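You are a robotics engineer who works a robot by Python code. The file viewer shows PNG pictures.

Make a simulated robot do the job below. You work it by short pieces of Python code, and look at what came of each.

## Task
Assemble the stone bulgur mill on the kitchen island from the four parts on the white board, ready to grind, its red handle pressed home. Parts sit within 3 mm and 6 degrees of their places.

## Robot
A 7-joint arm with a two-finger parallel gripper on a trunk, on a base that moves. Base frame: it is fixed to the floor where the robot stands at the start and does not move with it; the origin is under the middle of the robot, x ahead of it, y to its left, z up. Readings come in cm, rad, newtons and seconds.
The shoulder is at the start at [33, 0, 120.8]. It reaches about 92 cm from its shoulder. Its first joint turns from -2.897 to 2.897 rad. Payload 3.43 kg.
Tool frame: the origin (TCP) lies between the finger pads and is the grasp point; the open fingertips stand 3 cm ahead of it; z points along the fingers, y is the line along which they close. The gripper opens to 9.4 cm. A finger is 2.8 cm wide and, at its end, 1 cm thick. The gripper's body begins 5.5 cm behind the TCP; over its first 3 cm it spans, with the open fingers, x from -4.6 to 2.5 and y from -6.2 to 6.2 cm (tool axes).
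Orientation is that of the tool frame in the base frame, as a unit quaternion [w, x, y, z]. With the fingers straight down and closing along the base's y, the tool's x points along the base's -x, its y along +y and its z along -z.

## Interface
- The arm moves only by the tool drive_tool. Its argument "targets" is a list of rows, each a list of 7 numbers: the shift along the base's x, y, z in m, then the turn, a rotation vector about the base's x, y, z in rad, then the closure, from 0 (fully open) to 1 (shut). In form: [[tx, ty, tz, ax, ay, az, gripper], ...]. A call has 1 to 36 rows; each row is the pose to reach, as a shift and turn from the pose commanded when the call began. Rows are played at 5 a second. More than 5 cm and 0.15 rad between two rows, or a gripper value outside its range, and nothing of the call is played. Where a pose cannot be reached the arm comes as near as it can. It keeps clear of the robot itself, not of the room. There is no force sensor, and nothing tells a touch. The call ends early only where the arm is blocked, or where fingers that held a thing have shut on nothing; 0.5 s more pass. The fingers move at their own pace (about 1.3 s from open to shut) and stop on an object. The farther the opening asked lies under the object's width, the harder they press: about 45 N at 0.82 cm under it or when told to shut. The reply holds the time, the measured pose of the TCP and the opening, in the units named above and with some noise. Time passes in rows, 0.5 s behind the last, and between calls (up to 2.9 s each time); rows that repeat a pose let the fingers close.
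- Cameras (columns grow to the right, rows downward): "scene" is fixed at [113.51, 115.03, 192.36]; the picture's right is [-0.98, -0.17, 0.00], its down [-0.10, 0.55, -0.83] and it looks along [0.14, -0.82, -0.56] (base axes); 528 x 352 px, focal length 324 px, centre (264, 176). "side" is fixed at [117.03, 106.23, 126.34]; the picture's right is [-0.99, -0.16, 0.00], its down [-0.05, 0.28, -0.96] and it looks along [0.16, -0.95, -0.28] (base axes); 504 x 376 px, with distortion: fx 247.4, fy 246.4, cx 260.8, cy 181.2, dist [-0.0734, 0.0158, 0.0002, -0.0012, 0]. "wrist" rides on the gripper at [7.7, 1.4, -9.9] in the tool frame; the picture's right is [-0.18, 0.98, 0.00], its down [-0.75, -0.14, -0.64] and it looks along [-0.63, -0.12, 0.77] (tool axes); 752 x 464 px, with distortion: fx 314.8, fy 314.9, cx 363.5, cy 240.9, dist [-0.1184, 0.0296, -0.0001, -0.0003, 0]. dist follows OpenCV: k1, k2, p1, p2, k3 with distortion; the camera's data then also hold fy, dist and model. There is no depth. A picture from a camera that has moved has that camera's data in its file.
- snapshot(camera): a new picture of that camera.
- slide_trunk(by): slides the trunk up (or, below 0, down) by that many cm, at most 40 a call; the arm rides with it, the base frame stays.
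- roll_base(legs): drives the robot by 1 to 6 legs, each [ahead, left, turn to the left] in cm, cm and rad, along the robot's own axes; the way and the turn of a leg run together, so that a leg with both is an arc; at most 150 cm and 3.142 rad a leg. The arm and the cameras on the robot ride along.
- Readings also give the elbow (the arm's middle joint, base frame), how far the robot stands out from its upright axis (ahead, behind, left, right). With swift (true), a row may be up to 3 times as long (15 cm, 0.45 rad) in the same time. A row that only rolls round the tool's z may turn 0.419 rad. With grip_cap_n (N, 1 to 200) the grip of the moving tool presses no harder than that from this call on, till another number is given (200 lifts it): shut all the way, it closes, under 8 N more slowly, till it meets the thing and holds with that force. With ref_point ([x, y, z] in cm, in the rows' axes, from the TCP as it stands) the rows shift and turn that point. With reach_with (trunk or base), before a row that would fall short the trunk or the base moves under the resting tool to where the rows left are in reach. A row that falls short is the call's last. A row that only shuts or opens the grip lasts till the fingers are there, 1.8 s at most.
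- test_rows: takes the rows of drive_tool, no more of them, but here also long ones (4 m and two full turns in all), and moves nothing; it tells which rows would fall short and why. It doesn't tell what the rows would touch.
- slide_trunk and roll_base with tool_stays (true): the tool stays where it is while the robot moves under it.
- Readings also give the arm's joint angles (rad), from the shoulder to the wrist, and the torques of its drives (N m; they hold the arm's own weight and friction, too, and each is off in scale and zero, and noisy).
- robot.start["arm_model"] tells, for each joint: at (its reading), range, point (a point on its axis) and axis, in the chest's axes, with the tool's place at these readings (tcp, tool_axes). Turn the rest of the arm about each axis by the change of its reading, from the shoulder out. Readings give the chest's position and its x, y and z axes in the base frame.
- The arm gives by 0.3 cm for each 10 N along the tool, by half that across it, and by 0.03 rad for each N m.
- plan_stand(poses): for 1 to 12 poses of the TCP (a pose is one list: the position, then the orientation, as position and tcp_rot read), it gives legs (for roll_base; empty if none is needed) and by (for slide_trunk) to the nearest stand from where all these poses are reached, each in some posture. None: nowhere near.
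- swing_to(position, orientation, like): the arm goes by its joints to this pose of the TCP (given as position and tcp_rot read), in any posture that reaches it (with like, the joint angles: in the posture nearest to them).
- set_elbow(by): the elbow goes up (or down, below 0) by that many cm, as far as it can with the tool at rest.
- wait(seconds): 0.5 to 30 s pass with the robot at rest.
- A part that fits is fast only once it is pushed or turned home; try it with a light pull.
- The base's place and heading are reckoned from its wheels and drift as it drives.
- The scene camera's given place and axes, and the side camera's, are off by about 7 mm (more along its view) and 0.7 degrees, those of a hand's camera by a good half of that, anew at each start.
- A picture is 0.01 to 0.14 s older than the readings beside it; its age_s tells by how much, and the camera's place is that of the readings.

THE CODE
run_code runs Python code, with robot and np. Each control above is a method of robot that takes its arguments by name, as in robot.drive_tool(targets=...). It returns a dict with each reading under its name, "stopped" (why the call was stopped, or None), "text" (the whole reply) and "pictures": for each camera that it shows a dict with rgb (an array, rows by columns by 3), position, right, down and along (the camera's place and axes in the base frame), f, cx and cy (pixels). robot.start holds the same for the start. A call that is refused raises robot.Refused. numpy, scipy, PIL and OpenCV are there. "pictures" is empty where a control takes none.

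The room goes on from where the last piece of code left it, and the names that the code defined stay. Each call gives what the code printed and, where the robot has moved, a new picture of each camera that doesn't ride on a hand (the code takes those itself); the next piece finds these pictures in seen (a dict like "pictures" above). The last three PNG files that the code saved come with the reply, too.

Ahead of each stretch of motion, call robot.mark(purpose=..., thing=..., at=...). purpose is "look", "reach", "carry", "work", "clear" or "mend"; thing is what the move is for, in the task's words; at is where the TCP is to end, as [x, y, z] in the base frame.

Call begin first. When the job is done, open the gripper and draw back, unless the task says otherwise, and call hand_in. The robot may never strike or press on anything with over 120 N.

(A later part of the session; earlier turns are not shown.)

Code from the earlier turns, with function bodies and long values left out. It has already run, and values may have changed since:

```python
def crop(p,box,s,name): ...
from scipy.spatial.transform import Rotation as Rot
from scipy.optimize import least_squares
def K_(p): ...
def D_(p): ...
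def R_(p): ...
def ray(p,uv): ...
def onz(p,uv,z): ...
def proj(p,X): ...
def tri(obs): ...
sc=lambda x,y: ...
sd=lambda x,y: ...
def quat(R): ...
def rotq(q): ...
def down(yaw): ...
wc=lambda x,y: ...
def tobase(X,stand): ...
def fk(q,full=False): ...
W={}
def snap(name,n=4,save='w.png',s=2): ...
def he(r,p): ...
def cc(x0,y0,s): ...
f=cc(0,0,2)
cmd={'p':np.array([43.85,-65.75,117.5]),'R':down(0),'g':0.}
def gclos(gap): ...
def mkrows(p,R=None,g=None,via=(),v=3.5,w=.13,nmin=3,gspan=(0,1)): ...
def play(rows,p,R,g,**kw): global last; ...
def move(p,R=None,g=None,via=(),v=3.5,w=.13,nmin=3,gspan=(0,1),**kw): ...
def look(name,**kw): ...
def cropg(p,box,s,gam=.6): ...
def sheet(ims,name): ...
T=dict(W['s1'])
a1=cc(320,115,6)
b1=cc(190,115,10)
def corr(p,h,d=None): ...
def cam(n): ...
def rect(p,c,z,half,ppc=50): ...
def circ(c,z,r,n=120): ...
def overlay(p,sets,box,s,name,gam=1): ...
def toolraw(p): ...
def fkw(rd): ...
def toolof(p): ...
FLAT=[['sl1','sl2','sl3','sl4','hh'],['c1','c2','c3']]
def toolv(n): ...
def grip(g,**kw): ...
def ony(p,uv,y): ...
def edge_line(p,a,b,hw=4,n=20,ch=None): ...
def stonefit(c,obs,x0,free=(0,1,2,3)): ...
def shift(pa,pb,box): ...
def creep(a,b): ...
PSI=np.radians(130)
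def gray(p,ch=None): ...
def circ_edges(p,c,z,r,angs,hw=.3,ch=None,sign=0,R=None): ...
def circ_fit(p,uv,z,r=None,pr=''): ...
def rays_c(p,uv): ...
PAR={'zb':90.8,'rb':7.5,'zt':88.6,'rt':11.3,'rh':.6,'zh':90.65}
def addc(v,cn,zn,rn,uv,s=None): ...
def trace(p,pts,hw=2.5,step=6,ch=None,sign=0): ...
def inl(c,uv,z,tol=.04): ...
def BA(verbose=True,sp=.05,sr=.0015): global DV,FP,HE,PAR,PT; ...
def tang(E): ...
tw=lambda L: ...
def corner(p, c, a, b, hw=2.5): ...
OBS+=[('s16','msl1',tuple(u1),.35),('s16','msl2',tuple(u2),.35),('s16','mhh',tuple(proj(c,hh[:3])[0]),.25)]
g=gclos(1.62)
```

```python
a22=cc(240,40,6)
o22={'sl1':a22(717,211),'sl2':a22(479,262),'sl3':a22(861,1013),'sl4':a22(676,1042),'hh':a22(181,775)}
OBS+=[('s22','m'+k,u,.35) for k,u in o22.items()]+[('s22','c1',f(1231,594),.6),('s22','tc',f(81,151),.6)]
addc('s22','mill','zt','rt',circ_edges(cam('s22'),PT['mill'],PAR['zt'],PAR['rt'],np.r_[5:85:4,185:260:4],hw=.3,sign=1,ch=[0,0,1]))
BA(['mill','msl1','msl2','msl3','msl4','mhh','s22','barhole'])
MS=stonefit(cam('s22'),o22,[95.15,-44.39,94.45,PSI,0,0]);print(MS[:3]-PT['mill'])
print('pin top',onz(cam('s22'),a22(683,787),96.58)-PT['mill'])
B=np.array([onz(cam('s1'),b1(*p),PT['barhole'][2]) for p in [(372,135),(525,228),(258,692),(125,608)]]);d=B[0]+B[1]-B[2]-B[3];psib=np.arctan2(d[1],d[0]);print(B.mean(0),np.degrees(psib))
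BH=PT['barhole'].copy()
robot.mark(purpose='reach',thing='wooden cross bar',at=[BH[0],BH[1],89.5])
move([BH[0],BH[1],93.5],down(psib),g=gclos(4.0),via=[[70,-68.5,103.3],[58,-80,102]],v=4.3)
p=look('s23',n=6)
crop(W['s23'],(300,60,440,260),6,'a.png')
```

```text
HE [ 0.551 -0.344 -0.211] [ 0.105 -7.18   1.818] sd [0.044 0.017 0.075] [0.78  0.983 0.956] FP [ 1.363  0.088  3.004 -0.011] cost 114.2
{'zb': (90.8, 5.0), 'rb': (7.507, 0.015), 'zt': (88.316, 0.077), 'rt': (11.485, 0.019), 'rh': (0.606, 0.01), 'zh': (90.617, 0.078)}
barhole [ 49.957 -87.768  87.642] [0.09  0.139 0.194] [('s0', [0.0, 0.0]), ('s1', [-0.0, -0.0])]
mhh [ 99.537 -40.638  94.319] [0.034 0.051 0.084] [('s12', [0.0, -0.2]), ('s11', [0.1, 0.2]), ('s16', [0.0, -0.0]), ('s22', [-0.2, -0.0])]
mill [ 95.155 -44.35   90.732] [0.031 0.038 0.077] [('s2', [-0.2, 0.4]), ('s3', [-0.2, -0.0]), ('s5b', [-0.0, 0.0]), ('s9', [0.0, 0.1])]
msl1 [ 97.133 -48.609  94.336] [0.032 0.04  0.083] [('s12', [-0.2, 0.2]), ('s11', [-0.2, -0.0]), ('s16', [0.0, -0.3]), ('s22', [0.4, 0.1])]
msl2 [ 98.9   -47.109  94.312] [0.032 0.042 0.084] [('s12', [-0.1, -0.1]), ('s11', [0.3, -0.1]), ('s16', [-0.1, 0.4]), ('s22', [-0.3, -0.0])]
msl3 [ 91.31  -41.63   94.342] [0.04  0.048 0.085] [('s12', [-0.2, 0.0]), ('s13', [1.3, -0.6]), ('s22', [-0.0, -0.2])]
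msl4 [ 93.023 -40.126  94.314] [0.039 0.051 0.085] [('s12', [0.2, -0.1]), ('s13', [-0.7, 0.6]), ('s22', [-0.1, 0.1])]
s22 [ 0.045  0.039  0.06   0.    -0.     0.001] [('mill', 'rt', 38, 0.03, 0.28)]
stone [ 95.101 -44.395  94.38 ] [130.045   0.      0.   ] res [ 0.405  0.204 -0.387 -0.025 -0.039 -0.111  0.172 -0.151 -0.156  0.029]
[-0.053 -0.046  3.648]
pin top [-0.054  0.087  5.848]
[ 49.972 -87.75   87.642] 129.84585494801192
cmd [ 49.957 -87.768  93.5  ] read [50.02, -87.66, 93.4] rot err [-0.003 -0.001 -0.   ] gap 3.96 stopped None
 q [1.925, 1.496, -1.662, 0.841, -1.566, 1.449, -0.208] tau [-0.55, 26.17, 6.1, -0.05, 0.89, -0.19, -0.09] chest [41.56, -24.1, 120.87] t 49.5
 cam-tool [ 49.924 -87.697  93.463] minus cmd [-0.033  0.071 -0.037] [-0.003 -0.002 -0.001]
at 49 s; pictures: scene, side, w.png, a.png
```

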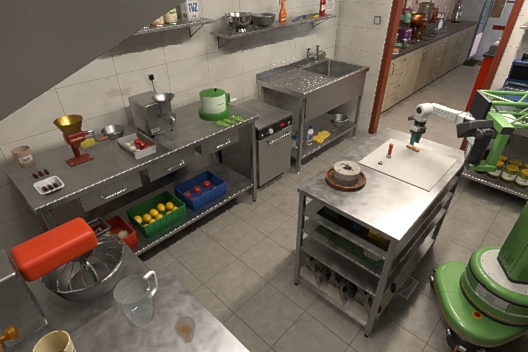

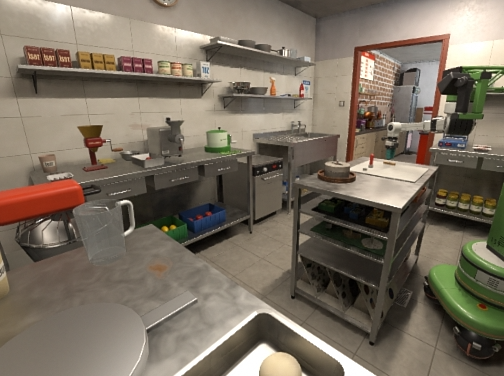

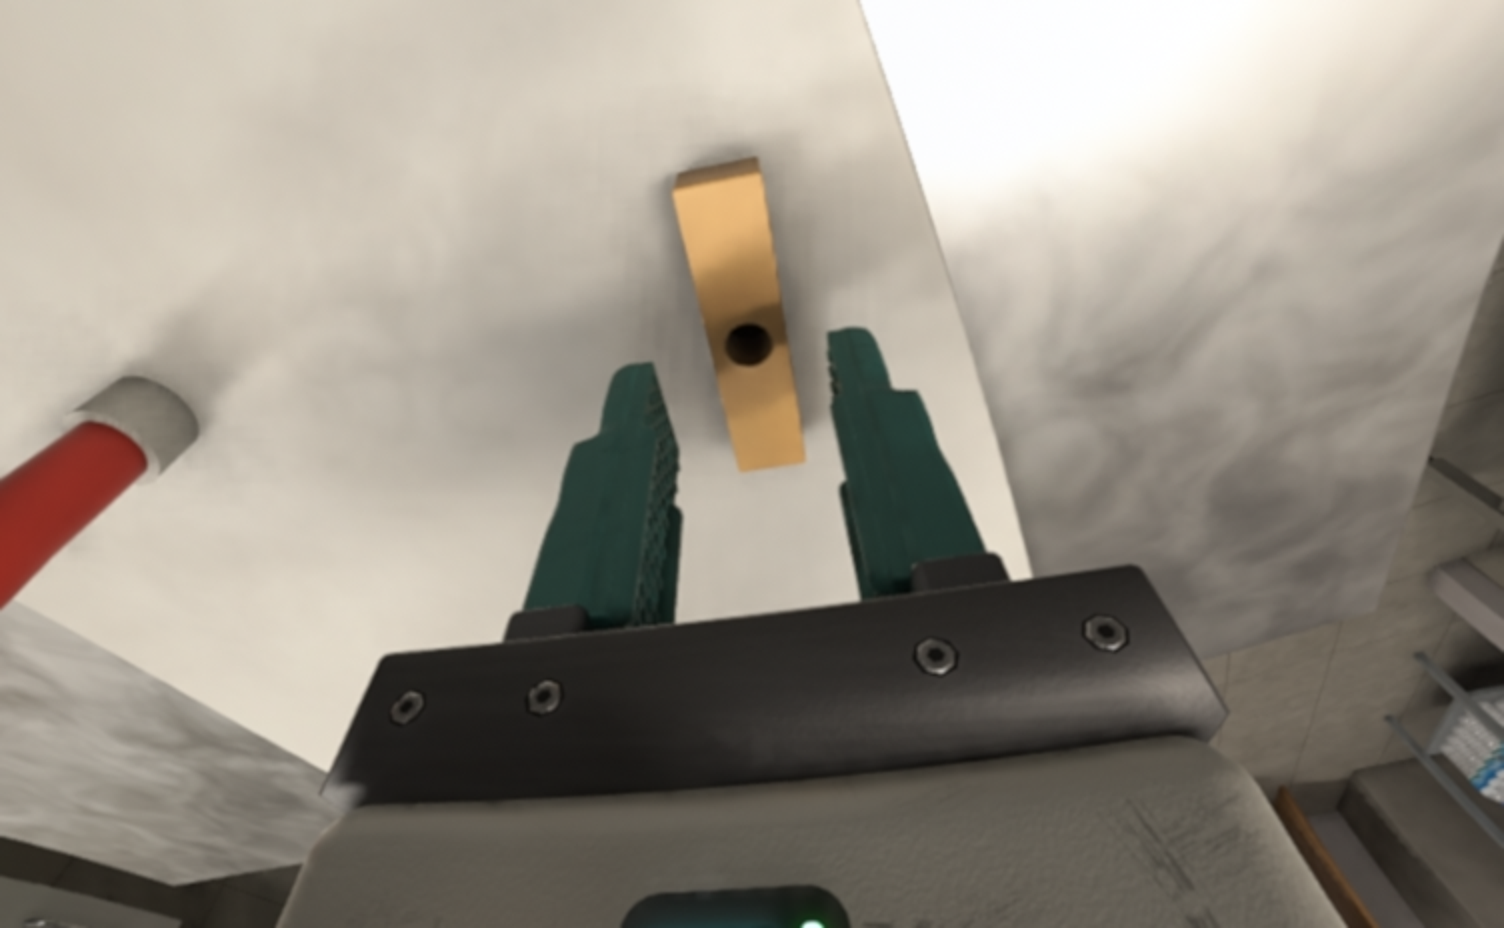

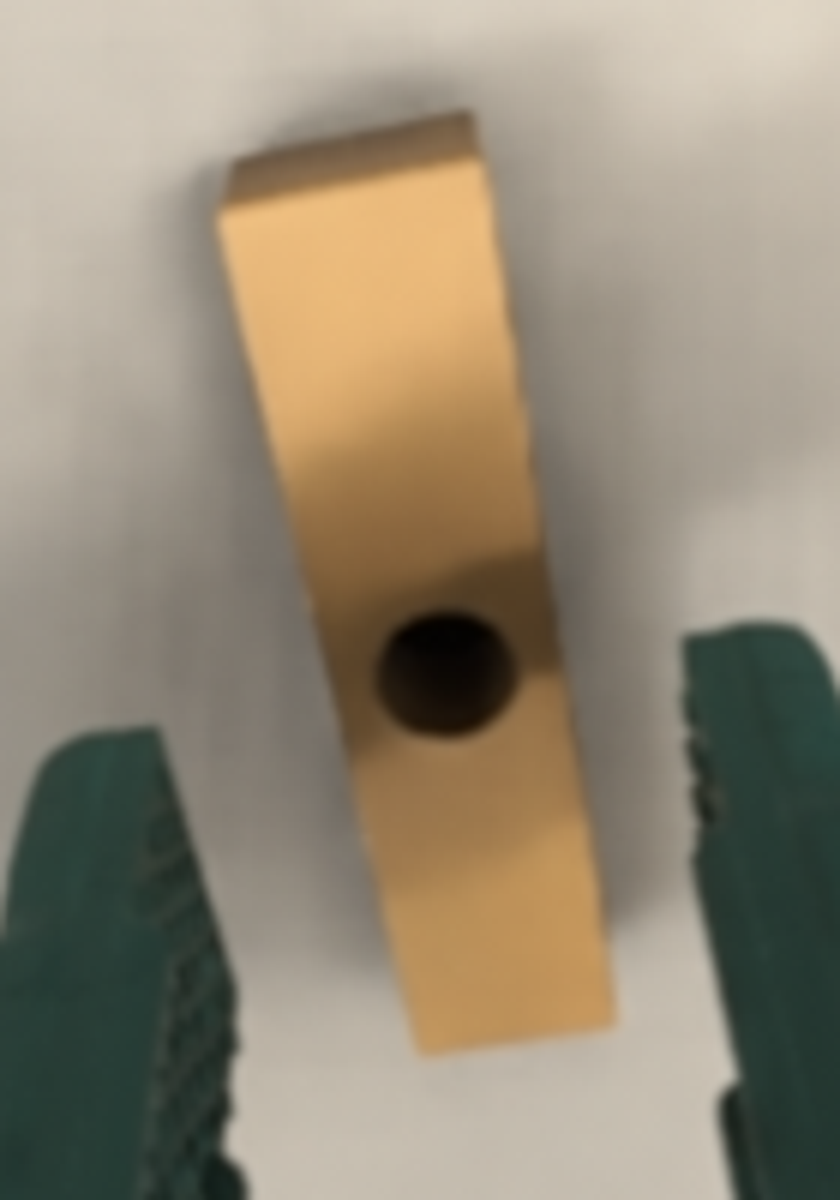

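```python
a23=cc(300,60,6);c=cam('s23')
bh=circ_fit(c,circ_edges(c,onz(c,a23(447,676),87.65),87.65,.67,np.r_[0:360:15],hw=.2,sign=1),87.65)
OBS+=[('s23','barhole',tuple(proj(c,bh[:3])[0]),.25)]
for k,u1,u2 in [('b1',(372,135),(619,1025)),('b2',(525,228),(420,1059)),('b3',(258,692),(217,211)),('b4',(125,608),(484,155))]:
    OBS+=[('s1',k,b1(*u1),.5),('s23',k,a23(*u2),.4)]
FLAT.append(['b1','b2','b3','b4','barhole'])
BA(['barhole','b1','b2','b3','b4','s23','c2'])
B=np.array([PT[k] for k in ('b1','b2','b3','b4')]);d=(B[0]+B[1]-B[2]-B[3])/2;psib=np.arctan2(d[1],d[0])
print('bar',B.mean(0),np.degrees(psib),np.linalg.norm(d),np.linalg.norm(B[0]-B[1]),np.linalg.norm(B[2]-B[3]))
def depth(c,utop,ubot,ztop):
    P=onz(c,utop,ztop);o,d=ray(c,ubot);s=(P-o)[:2]@d[:2]/(d[:2]@d[:2]);return ztop-(o+s*d)[2]
print('bar thick',depth(cam('s23'),a23(217,211),a23(235,158),B[2,2]),depth(cam('s23'),a23(484,155),a23(473,109),B[2,2]),depth(cam('s1'),b1(372,135),b1(415,88),B[0,2]))
print('slot depth',depth(cam('s5b'),cc(355,225,8)(714,194),cc(355,225,8)(718,122),89.63),depth(cam('s22'),a22(770,1027),a22(766,995),94.4))
X,R=toolv('s23');print(X-cmd['p'],(R*cmd['R'].inv()).as_rotvec())
```

```text
circle [ 49.801 -87.644] z 87.65 r 0.657 n 24 med 0.0048
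HE [ 0.574 -0.337 -0.236] [ 0.271 -7.194  2.146] sd [0.038 0.016 0.071] [0.767 0.982 0.912] FP [ 1.365  0.095  3.004 -0.003] cost 118.6
{'zb': (90.8, 5.0), 'rb': (7.509, 0.015), 'zt': (88.335, 0.075), 'rt': (11.489, 0.019), 'rh': (0.607, 0.01), 'zh': (90.637, 0.076)}
b1 [ 46.19  -85.028  87.777] [0.05  0.057 0.092] [('s1', [-0.2, -0.2]), ('s23', [-0.1, -0.0])]
b2 [ 47.82  -83.58   87.775] [0.047 0.058 0.092] [('s1', [-0.5, -0.3]), ('s23', [-0.2, 0.0])]
b3 [ 53.589 -90.442  87.778] [0.042 0.055 0.093] [('s1', [0.1, -0.1]), ('s23', [0.0, -0.0])]
b4 [ 51.931 -91.849  87.772] [0.043 0.056 0.093] [('s1', [-0.3, 0.3]), ('s23', [-0.0, 0.1])]
barhole [ 49.877 -87.702  87.779] [0.04 0.05 0.09] [('s0', [-0.1, 0.1]), ('s1', [0.1, -0.0]), ('s23', [0.0, -0.0])]
c2 [  61.256 -102.46    85.968] [0.11  0.131 0.073] [('s0', [0.1, -0.1]), ('s1', [-0.1, 0.1])]
s23 [ 0.031  0.013 -0.007  0.    -0.    -0.   ] []
bar [ 49.883 -87.725  87.775] 130.07121923219853 8.939947127625056 2.1797461482079137 2.1741829789444154
bar thick 1.793689749830932 1.670074656349442 1.727177369849855
slot depth 0.7381319625166185 0.6942700233240515
[-0.002  0.084 -0.044] [-0.003 -0.002 -0.001]
at 49 s; pictures: none, as the robot has not moved
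```

```python
BC=(B.mean(0)+PT['barhole'])/2;off=X-cmd['p']
move(np.array([BC[0],BC[1],89.88])-off,down(psib+.001),g=gclos(3.3),v=1.6)
grip(1.)
p=look('s24',save=None)
robot.mark(purpose='carry',thing='wooden cross bar',at=[95.1,-44.4,97.6])
move(cmd['p']+[.6,.6,3.5],v=1.8)
p=look('s25',n=6,save=None)
sheet([cropg(W[n],(305,90,445,290),5,.8) for n in ('s24','s25')],'a.png')
```

```text
cmd [ 49.882 -87.798  89.924] read [49.94, -87.7, 89.98] rot err [-0.003 -0.001  0.001] gap 3.27 stopped None
 q [1.909, 1.449, -1.681, 0.801, -1.583, 1.403, -0.236] tau [-0.64, 26.12, 6.44, 0.42, 0.98, -0.22, -0.01] chest [41.56, -24.1, 120.87] t 50.7
cmd [ 49.882 -87.798  89.924] read [49.82, -87.71, 90.0] rot err [-0.003 -0.001  0.001] gap 2.11 stopped None
 q [1.909, 1.449, -1.681, 0.801, -1.583, 1.403, -0.236] tau [-0.38, 26.26, 6.36, 0.37, 1.03, -0.15, -0.07] chest [41.56, -24.1, 120.87] t 51.7
 cam-tool [ 49.827 -87.795  90.061] minus cmd [-0.055  0.002  0.137] [-0.004 -0.001  0.003]
cmd [ 50.482 -87.198  93.424] read [50.49, -87.2, 93.5] rot err [-0.001 -0.002  0.001] gap 2.11 stopped None
 q [1.927, 1.499, -1.667, 0.867, -1.564, 1.449, -0.192] tau [-1.1, 26.73, 6.81, -0.4, 1.15, -0.08, -0.01] chest [41.57, -24.1, 120.87] t 52.8
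 cam-tool [ 50.446 -87.222  93.498] minus cmd [-0.036 -0.025  0.074] [-0.002 -0.001  0.002]
at 53 s; pictures: scene, side, a.png
```

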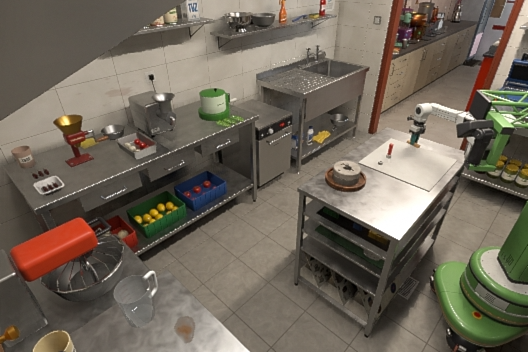

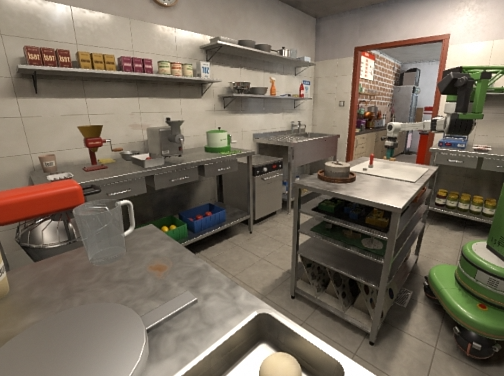

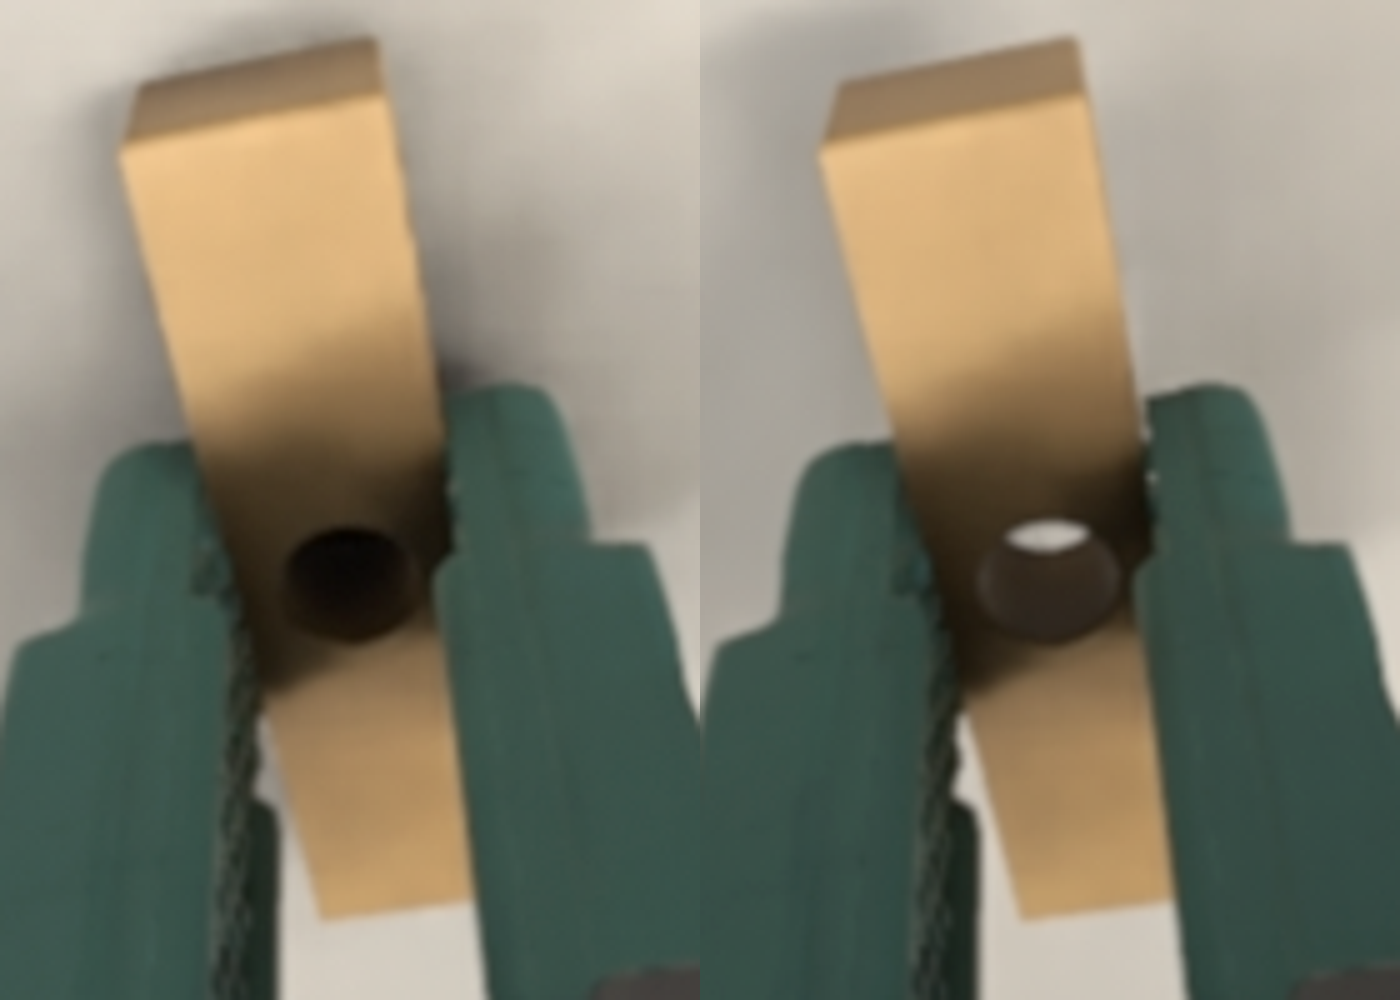

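```python
a21=cc(170,110,5)
c=cam('s21');hh=circ_fit(c,circ_edges(c,PT['mhh'],94.35,.68,np.r_[0:360:15],hw=.25,sign=1),94.35)
uA=corner(W['s21'],proj(c,PT['msl1'])[0],proj(c,PT['msl2'])[0],proj(c,.78*PT['msl1']+.22*PT['msl3'])[0],hw=3)
OBS+=[('s21','ptop',a21(1030,672),.4),('s22','ptop',a22(683,787),.4),('s21','msl2',a21(780,47),.4),('s21','msl1',tuple(uA),.5),('s21','mhh',tuple(proj(c,hh[:3])[0]),.25)]
BA(['mill','msl1','msl2','msl3','msl4','mhh','ptop','s21'])
SC=np.mean([PT['msl%d'%i] for i in (1,2,3,4)],0);d=PT['msl3']+PT['msl4']-PT['msl1']-PT['msl2'];psis=np.arctan2(d[1],d[0])
print('slot centre',SC,np.degrees(psis),'pin top - slot (tool axes)',down(PSI).inv().apply(PT['ptop']-SC),'hole - slot',down(PSI).inv().apply(PT['mill']-SC))
t=corr(T,HE);t['rgb']=W['s25']['rgb'];a25=cc(165,90,5)
BL=np.array([[4.47,-1.09,0],[4.47,1.09,0],[-4.47,-1.09,0],[4.47,-1.09,1.78],[4.47,1.09,1.78],[0,0,0]]);BU=np.array([a25(818,151),a25(1087,93),a25(1022,923),a25(839,84),a25(1077,35),a25(1049,584)])
def barfit(tilt):
    fn=lambda x:(proj(t,Rot.from_rotvec([0,x[4]*tilt,x[3]]).apply(BL)+x[:3])-BU).ravel()
    s=least_squares(fn,[0,0,2.2,0,0]);print(s.x,s.fun);return s.x
barfit(1);BT=barfit(0)
```

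```text
circle [ 99.557 -40.613] z 94.35 r 0.702 n 24 med 0.0039
HE [ 0.576 -0.337 -0.237] [ 0.271 -7.204  2.054] sd [0.038 0.016 0.071] [0.767 0.981 0.906] FP [ 1.366  0.096  3.004 -0.003] cost 121.3
{'zb': (90.8, 5.0), 'rb': (7.51, 0.014), 'zt': (88.334, 0.075), 'rt': (11.489, 0.018), 'rh': (0.607, 0.01), 'zh': (90.636, 0.076)}
mhh [ 99.554 -40.652  94.344] [0.03  0.047 0.082] [('s12', [0.0, -0.2]), ('s11', [0.0, 0.2]), ('s16', [0.0, -0.0]), ('s22', [-0.2, -0.0]), ('s21', [0.0, 0.0])]
mill [ 95.169 -44.361  90.751] [0.027 0.034 0.074] [('s2', [-0.2, 0.4]), ('s3', [-0.2, -0.0]), ('s5b', [-0.0, 0.0]), ('s9', [0.0, 0.1])]
msl1 [ 97.151 -48.622  94.363] [0.029 0.035 0.08 ] [('s12', [-0.3, 0.2]), ('s11', [-0.2, -0.1]), ('s16', [-0.0, -0.3]), ('s22', [0.4, 0.1]), ('s21', [0.5, -0.0])]
msl2 [ 98.911 -47.124  94.334] [0.028 0.037 0.081] [('s12', [-0.1, -0.0]), ('s11', [0.4, -0.1]), ('s16', [-0.0, 0.4]), ('s22', [-0.3, 0.0]), ('s21', [-0.3, -0.1])]
msl3 [ 91.325 -41.643  94.367] [0.037 0.045 0.082] [('s12', [-0.2, 0.0]), ('s13', [1.4, -0.6]), ('s22', [-0.0, -0.2])]
msl4 [ 93.039 -40.14   94.34 ] [0.036 0.048 0.082] [('s12', [0.2, -0.1]), ('s13', [-0.7, 0.7]), ('s22', [-0.1, 0.1])]
ptop [ 95.121 -44.303  96.652] [0.05  0.076 0.132] [('s21', [-0.1, 0.0]), ('s22', [0.1, -0.0])]
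s21 [-0.002 -0.044  0.002 -0.     0.    -0.   ] []
slot centre [ 95.107 -44.382  94.351] 129.95535370086978 pin top - slot (tool axes) [-0.051 -0.062 -2.301] hole - slot [ 0.024 -0.061  3.6  ]
[-0.125 -0.004  2.397 -0.007 -0.013] [ 0.064 -0.537 -0.002  0.383  0.139 -0.05  -0.404  0.065  0.147  0.13   0.073  0.007]
[-0.105  0.001  2.35  -0.006  0.   ] [-0.113 -0.174  0.255  0.704  0.114 -0.457 -0.669 -0.231  0.275 -0.218  0.137  0.21 ]
at 53 s; pictures: none, as the robot has not moved
```

```python
for z in (2.15,2.25): print(z,[onz(t,u,z) for u in BU[[0,1,2,5]]])
bt=np.array([-.04,0,2.22])
aim=(PT['ptop']+SC)/2
Rb=down(psis-.006)
xy=(aim-Rb.apply([bt[0],bt[1],0]))[:2]-[.09,.03]
move([*xy,101.2],Rb,via=[[57,-81,101.5],[67,-71.5,103.6],[xy[0]-3,xy[1]-3,103]],v=4.2)
p=look('s26',n=8)
sheet([cropg(W[n],(305,60,445,290),5,.8) for n in ('s25','s26')],'a.png')
```

```text
2.15 [array([ 4.413, -1.079,  2.15 ]), array([4.462, 1.058, 2.15 ]), array([-4.411, -1.04 ,  2.15 ]), array([0.042, 0.014, 2.15 ])]
2.25 [array([ 4.382, -1.096,  2.25 ]), array([4.431, 1.058, 2.25 ]), array([-4.514, -1.057,  2.25 ]), array([-0.025,  0.005,  2.25 ])]
cmd [ 95.049 -44.404 101.2  ] read [95.13, -44.39, 101.12] rot err [ 0.004 -0.002  0.001] gap 2.11 stopped None
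 q [1.038, 1.607, -1.62, 1.262, -1.517, 1.536, 1.094] tau [-0.95, 22.98, 7.56, -1.15, 0.96, -0.13, 0.02] chest [41.63, -24.01, 121.52] t 57.4
 cam-tool [ 95.073 -44.326 101.202] minus cmd [0.024 0.078 0.002] [0.004 0.002 0.004]
at 57 s; pictures: scene, side, w.png, a.png
```

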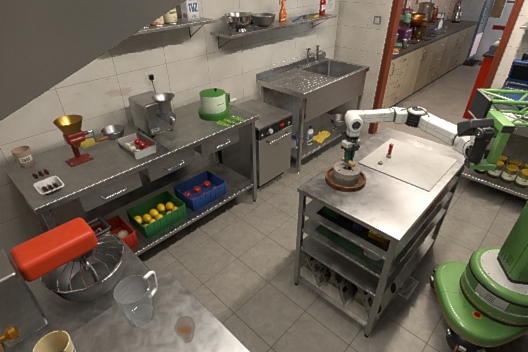

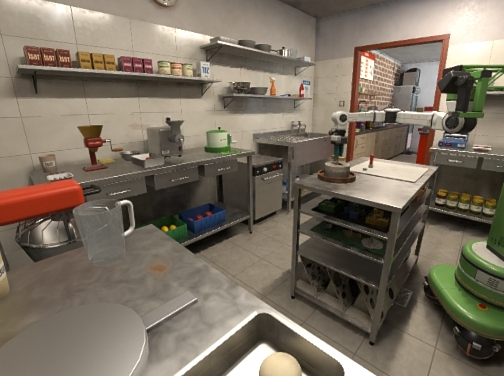

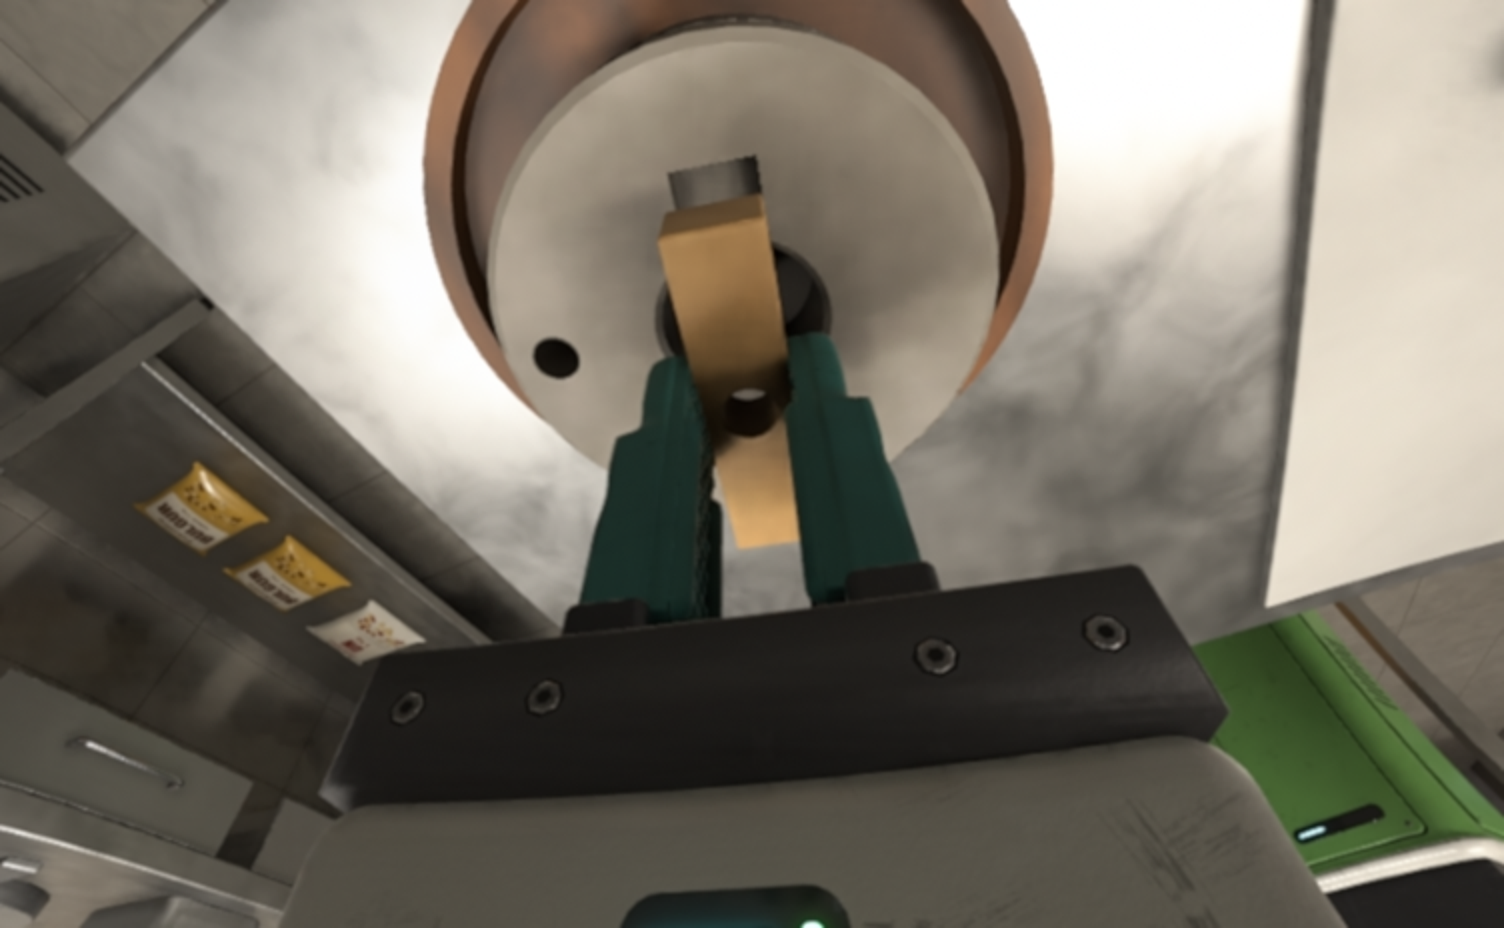

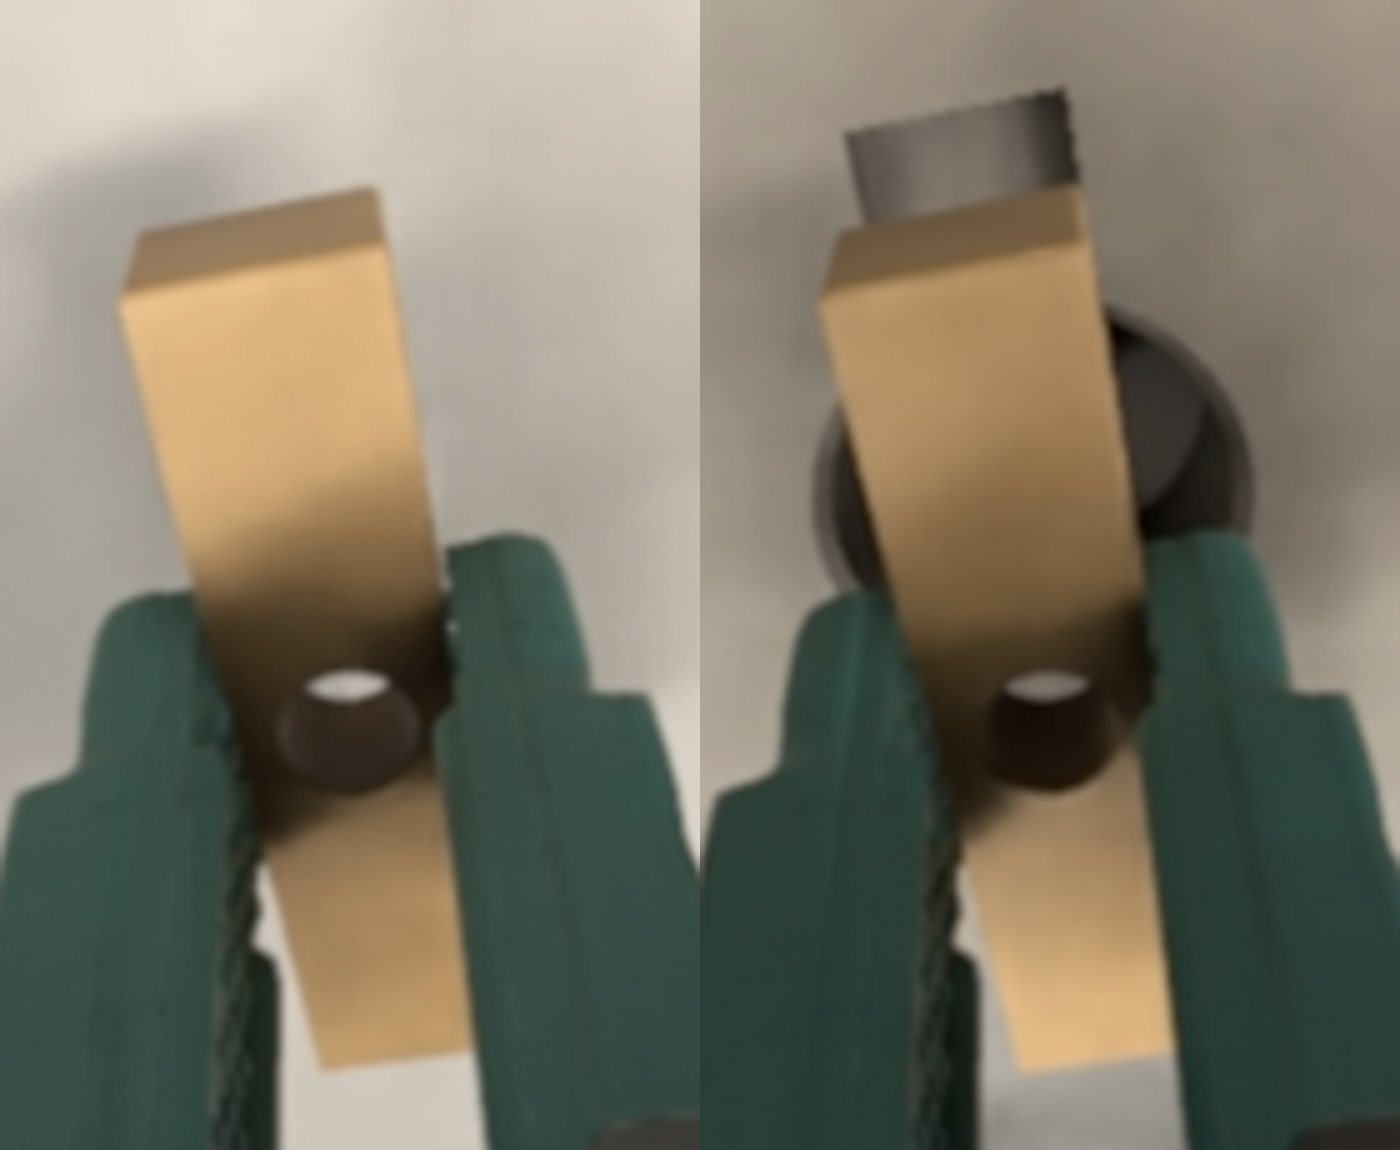

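```python
def addstone(n,u1=None,u2=None):
    c=cam(n);hh=circ_fit(c,circ_edges(c,PT['mhh'],94.35,.69,np.r_[0:360:15],hw=.3,sign=1),94.35)
    OBS.append((n,'mhh',tuple(proj(c,hh[:3])[0]),.25))
    if u1 is not None: OBS.append((n,'msl1',tuple(u1),.35))
    if u2 is not None: OBS.append((n,'msl2',tuple(u2),.35))
    addc(n,'mill','zt','rt',circ_edges(c,PT['mill'],PAR['zt'],PAR['rt'],np.r_[0:70:4,195:265:4],hw=.3,sign=1,ch=[0,0,1]))
def barerr(n):
    global SC,psis
    SC=np.mean([PT['msl%d'%i] for i in (1,2,3,4)],0);d=PT['msl3']+PT['msl4']-PT['msl1']-PT['msl2'];psis=np.arctan2(d[1],d[0])
    X,R=toolv(n);b=X+R.apply([-.02,0,4.0]);e=R.apply([-1,.002,0])
    print('bar bottom',b,'- pin',b-PT['ptop'],'- slot',b-SC,'- hole',b-PT['mill'],'yaw err',np.arctan2(e[1],e[0])-psis,'tilt',(R*cmd['R'].inv()).as_rotvec());return b
a26=cc(165,60,5);addstone('s26',a26(1066,86),a26(843,133))
BA(['mill','ptop','s26','msl1','msl2','mhh']);b=barerr('s26')
```

```text
circle [ 99.58  -40.551] z 94.35 r 0.696 n 24 med 0.0043
HE [ 0.576 -0.339 -0.239] [ 0.229 -7.17   1.943] sd [0.038 0.016 0.071] [0.752 0.971 0.899] FP [ 1.366  0.096  3.004 -0.003] cost 124.6
{'zb': (90.8, 5.0), 'rb': (7.512, 0.014), 'zt': (88.332, 0.075), 'rt': (11.492, 0.018), 'rh': (0.606, 0.01), 'zh': (90.636, 0.076)}
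mhh [ 99.558 -40.637  94.344] [0.029 0.046 0.081] [('s12', [-0.0, -0.1]), ('s11', [0.0, 0.2]), ('s16', [-0.0, -0.0]), ('s22', [-0.2, 0.0]), ('s21', [0.0, 0.0]), ('s26', [0.1, -0.1])]
mill [ 95.171 -44.352  90.75 ] [0.027 0.033 0.074] [('s2', [-0.2, 0.4]), ('s3', [-0.2, -0.0]), ('s5b', [-0.0, 0.0]), ('s9', [0.0, 0.1])]
msl1 [ 97.155 -48.613  94.363] [0.028 0.034 0.08 ] [('s12', [-0.3, 0.2]), ('s11', [-0.2, -0.1]), ('s16', [-0.0, -0.3]), ('s22', [0.3, 0.1]), ('s21', [0.4, -0.0]), ('s26', [0.1, 0.0])]
msl2 [ 98.914 -47.114  94.333] [0.027 0.036 0.081] [('s12', [-0.1, -0.0]), ('s11', [0.4, -0.1]), ('s16', [-0.0, 0.4]), ('s22', [-0.2, 0.0]), ('s21', [-0.2, -0.1]), ('s26', [-0.1, -0.0])]
ptop [ 95.125 -44.296  96.659] [0.05  0.076 0.132] [('s21', [-0.1, 0.0]), ('s22', [0.1, -0.0])]
s26 [-0.019 -0.061 -0.023 -0.     0.    -0.   ] [('mill', 'rt', 33, 0.03, 0.11)]
bar bottom [ 95.035 -44.357  97.178] - pin [-0.09  -0.061  0.52 ] - slot [-0.074  0.015  2.828] - hole [-0.137 -0.005  6.429] yaw err -0.0007999048597175928 tilt [0.004 0.002 0.003]
at 57 s; pictures: none, as the robot has not moved
```

```python
move(cmd['p']+[.085,.02,-2.5],via=[cmd['p']+[.085,.02,-.4]],v=.55)
p=look('s27',n=8,save=None)
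crop(W['s27'],(240,70,450,290),5,'a.png')
```

```text
cmd [ 95.134 -44.384  98.7  ] read [95.29, -44.28, 98.68] rot err [0.004 0.003 0.006] gap 2.11 stopped None
 q [1.033, 1.574, -1.644, 1.253, -1.539, 1.503, 1.093] tau [-0.51, 23.39, 7.78, 0.4, 0.99, -0.08, -0.03] chest [41.63, -24.01, 121.52] t 59.1
 cam-tool [ 95.228 -44.297  98.751] minus cmd [0.094 0.087 0.051] [0.005 0.002 0.002]
at 59 s; pictures: scene, side, a.png
```

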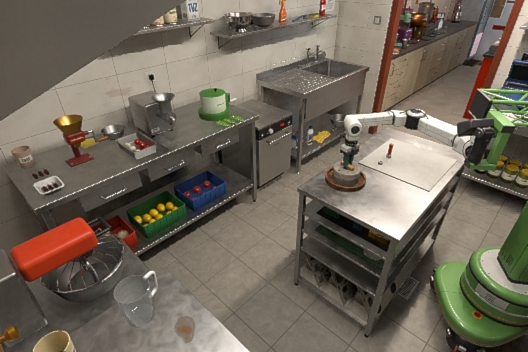

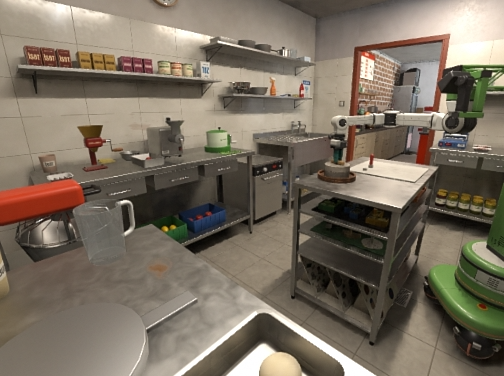

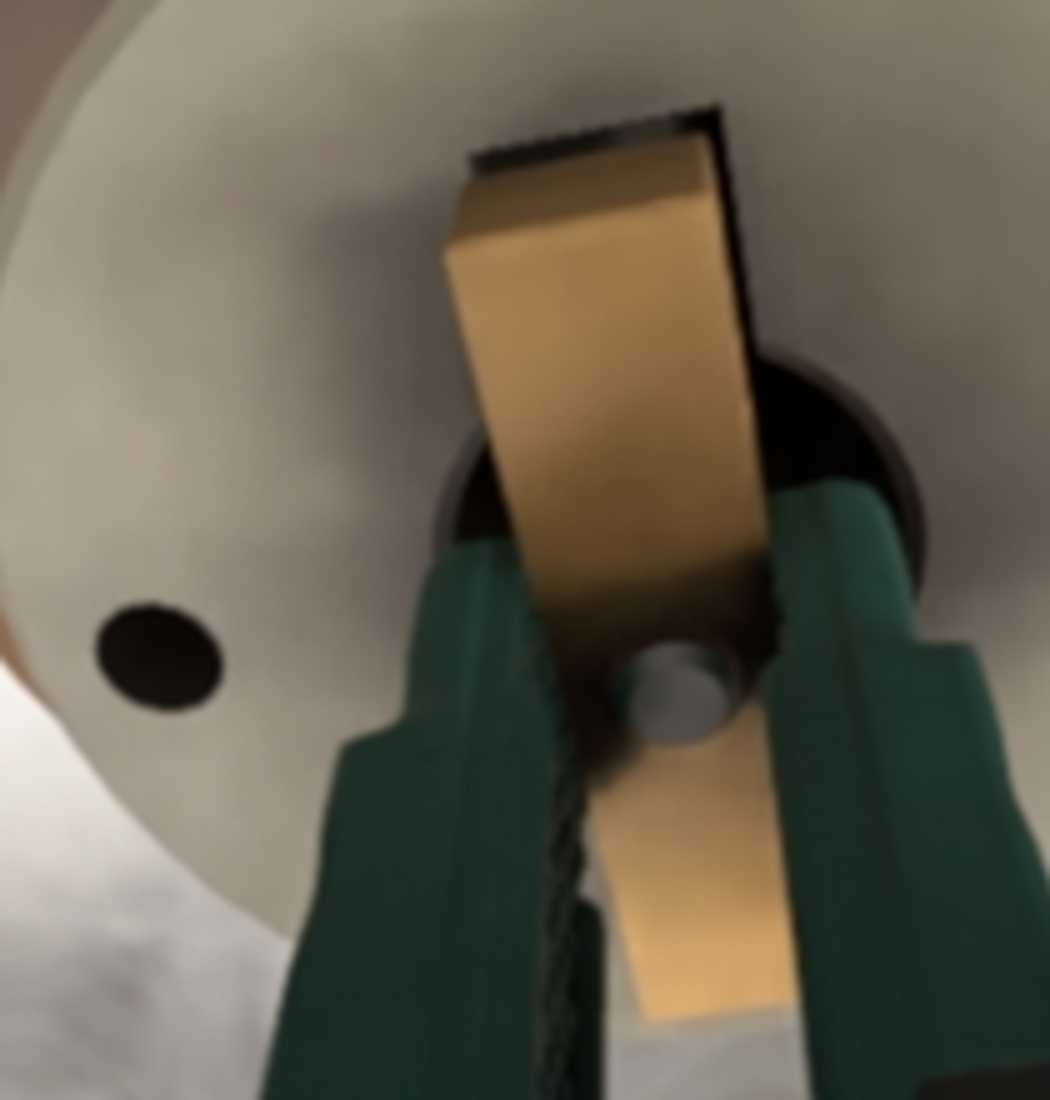

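```python
a27=cc(240,70,5);addstone('s27',a27(722,102),a27(466,155))
OBS.append(('s27','ptop',a27(677,703),.6))
BA(['mill','ptop','s27','msl1','msl2','mhh']);b=barerr('s27')
c=cam('s27');Rl=down(psis).inv()
for u in (a25(839,84),a25(1077,35)): print('bar corner',Rl.apply(onz(c,u,b[2])-SC))
for u in (a27(466,155),a27(722,102)): print('slot corner',Rl.apply(onz(c,u,SC[2])-SC))
for u in (a27(757,345),): print('slot mouth',Rl.apply(onz(c,u,SC[2])-SC))
```

```text
circle [ 99.573 -40.582] z 94.35 r 0.702 n 24 med 0.0025
HE [ 0.576 -0.339 -0.24 ] [ 0.243 -7.117  1.869] sd [0.038 0.016 0.071] [0.738 0.963 0.894] FP [ 1.366  0.096  3.004 -0.003] cost 129.4
{'zb': (90.8, 5.0), 'rb': (7.514, 0.014), 'zt': (88.333, 0.075), 'rt': (11.494, 0.018), 'rh': (0.607, 0.01), 'zh': (90.636, 0.076)}
mhh [ 99.56  -40.632  94.346] [0.028 0.045 0.081] [('s12', [-0.1, -0.1]), ('s11', [-0.0, 0.3]), ('s16', [-0.0, -0.0]), ('s22', [-0.3, 0.0]), ('s21', [0.0, -0.0]), ('s26', [0.1, -0.1]), ('s27', [0.1, -0.0])]
mill [ 95.172 -44.348  90.75 ] [0.026 0.033 0.074] [('s2', [-0.2, 0.4]), ('s3', [-0.2, -0.0]), ('s5b', [-0.0, 0.0]), ('s9', [0.0, 0.1])]
msl1 [ 97.156 -48.611  94.364] [0.027 0.034 0.08 ] [('s12', [-0.3, 0.2]), ('s11', [-0.2, -0.1]), ('s16', [-0.0, -0.3]), ('s22', [0.4, 0.1]), ('s21', [0.5, -0.1]), ('s26', [0.1, -0.0]), ('s27', [-0.1, 0.2])]
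msl2 [ 98.915 -47.111  94.334] [0.027 0.035 0.081] [('s12', [-0.0, -0.0]), ('s11', [0.4, -0.1]), ('s16', [0.0, 0.4]), ('s22', [-0.2, 0.0]), ('s21', [-0.2, -0.1]), ('s26', [-0.1, -0.0]), ('s27', [-0.1, 0.0])]
ptop [ 95.123 -44.273  96.651] [0.049 0.075 0.131] [('s21', [-0.2, 0.1]), ('s22', [-0.0, 0.1]), ('s27', [0.6, -0.6])]
s27 [-0.009 -0.028 -0.033 -0.    -0.     0.001] [('mill', 'rt', 31, 0.01, 0.13)]
bar bottom [ 95.198 -44.291  94.718] - pin [ 0.076 -0.017 -1.932] - slot [0.089 0.078 0.367] - hole [0.027 0.057 3.968] yaw err -0.0011076958429168116 tilt [0.005 0.002 0.003]
bar corner [ 4.405 -1.173 -0.367]
bar corner [ 4.422  0.945 -0.367]
slot corner [ 4.55  -1.148  0.   ]
slot corner [4.568 1.162 0.   ]
slot mouth [2.283 1.145 0.   ]
at 59 s; pictures: none, as the robot has not moved
```

```python
move(cmd['p']+[-.075,-.085,-1.22],via=[cmd['p']+[-.075,-.085,-.12]],v=.25)
p=look('s28',n=8,save=None)
crop(W['s28'],(240,70,450,290),5,'a.png')
```

```text
cmd [ 95.059 -44.469  97.48 ] read [95.07, -44.43, 97.61] rot err [-0.    -0.     0.001] gap 2.11 stopped None
 q [1.035, 1.562, -1.655, 1.257, -1.553, 1.487, 1.096] tau [-0.9, 22.39, 6.52, -0.42, 0.77, -0.32, -0.08] chest [41.61, -24.0, 121.53] t 60.8
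 cam-tool [ 95.09  -44.368  97.7  ] minus cmd [0.031 0.101 0.22 ] [ 0.    -0.     0.001]
at 61 s; pictures: scene, side, a.png
```

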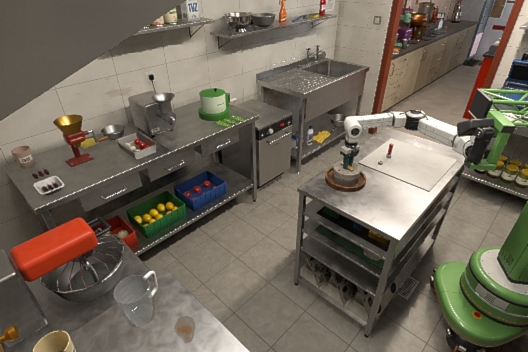

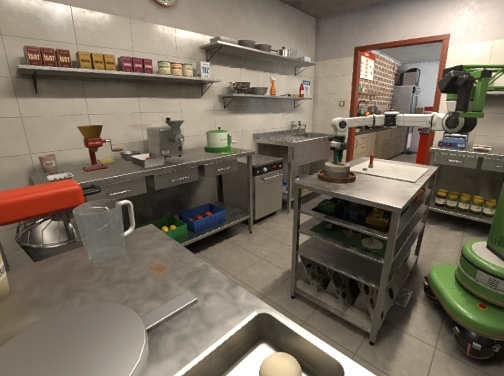

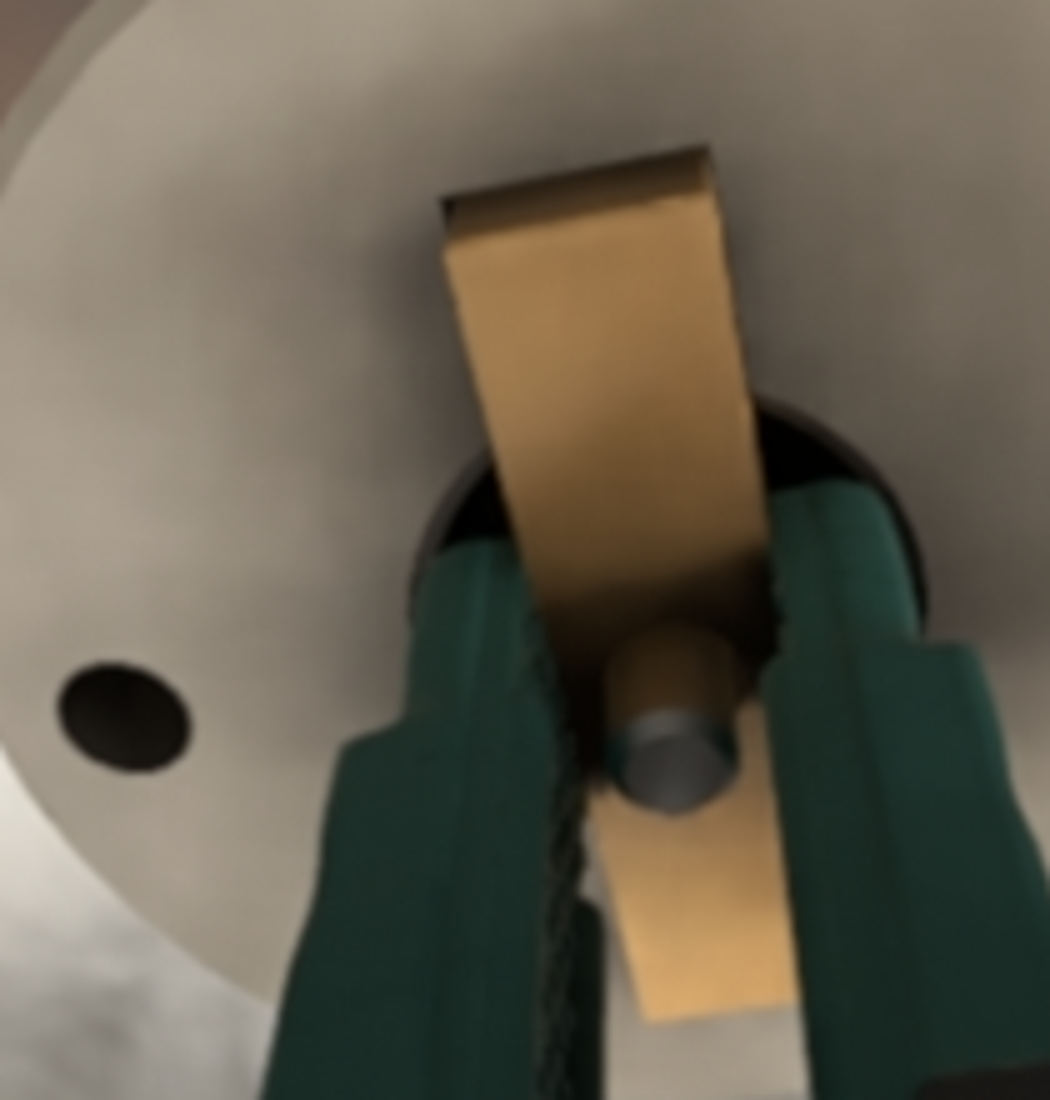

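```python
sheet([cropg(W['s13'],(480,20,640,130),7,.8)],'a.png')
sheet([cropg(W['s23'],(0,175,115,315),6,.8),cropg(W['s1'],(322,215,362,285),12,.8)],'b.png')
crop(W['s14'],(480,20,752,220),5,'c.png')
HT=tri([(cam('s13'),f(1193,183)),(cam('s1'),a1(115,930))]);print(HT)
```

```text
(array([ 67.037, -74.563,  95.325]), [array([-0.9,  0.7]), array([-0.3,  0.1])])
at 61 s; pictures: a.png, b.png, c.png
```

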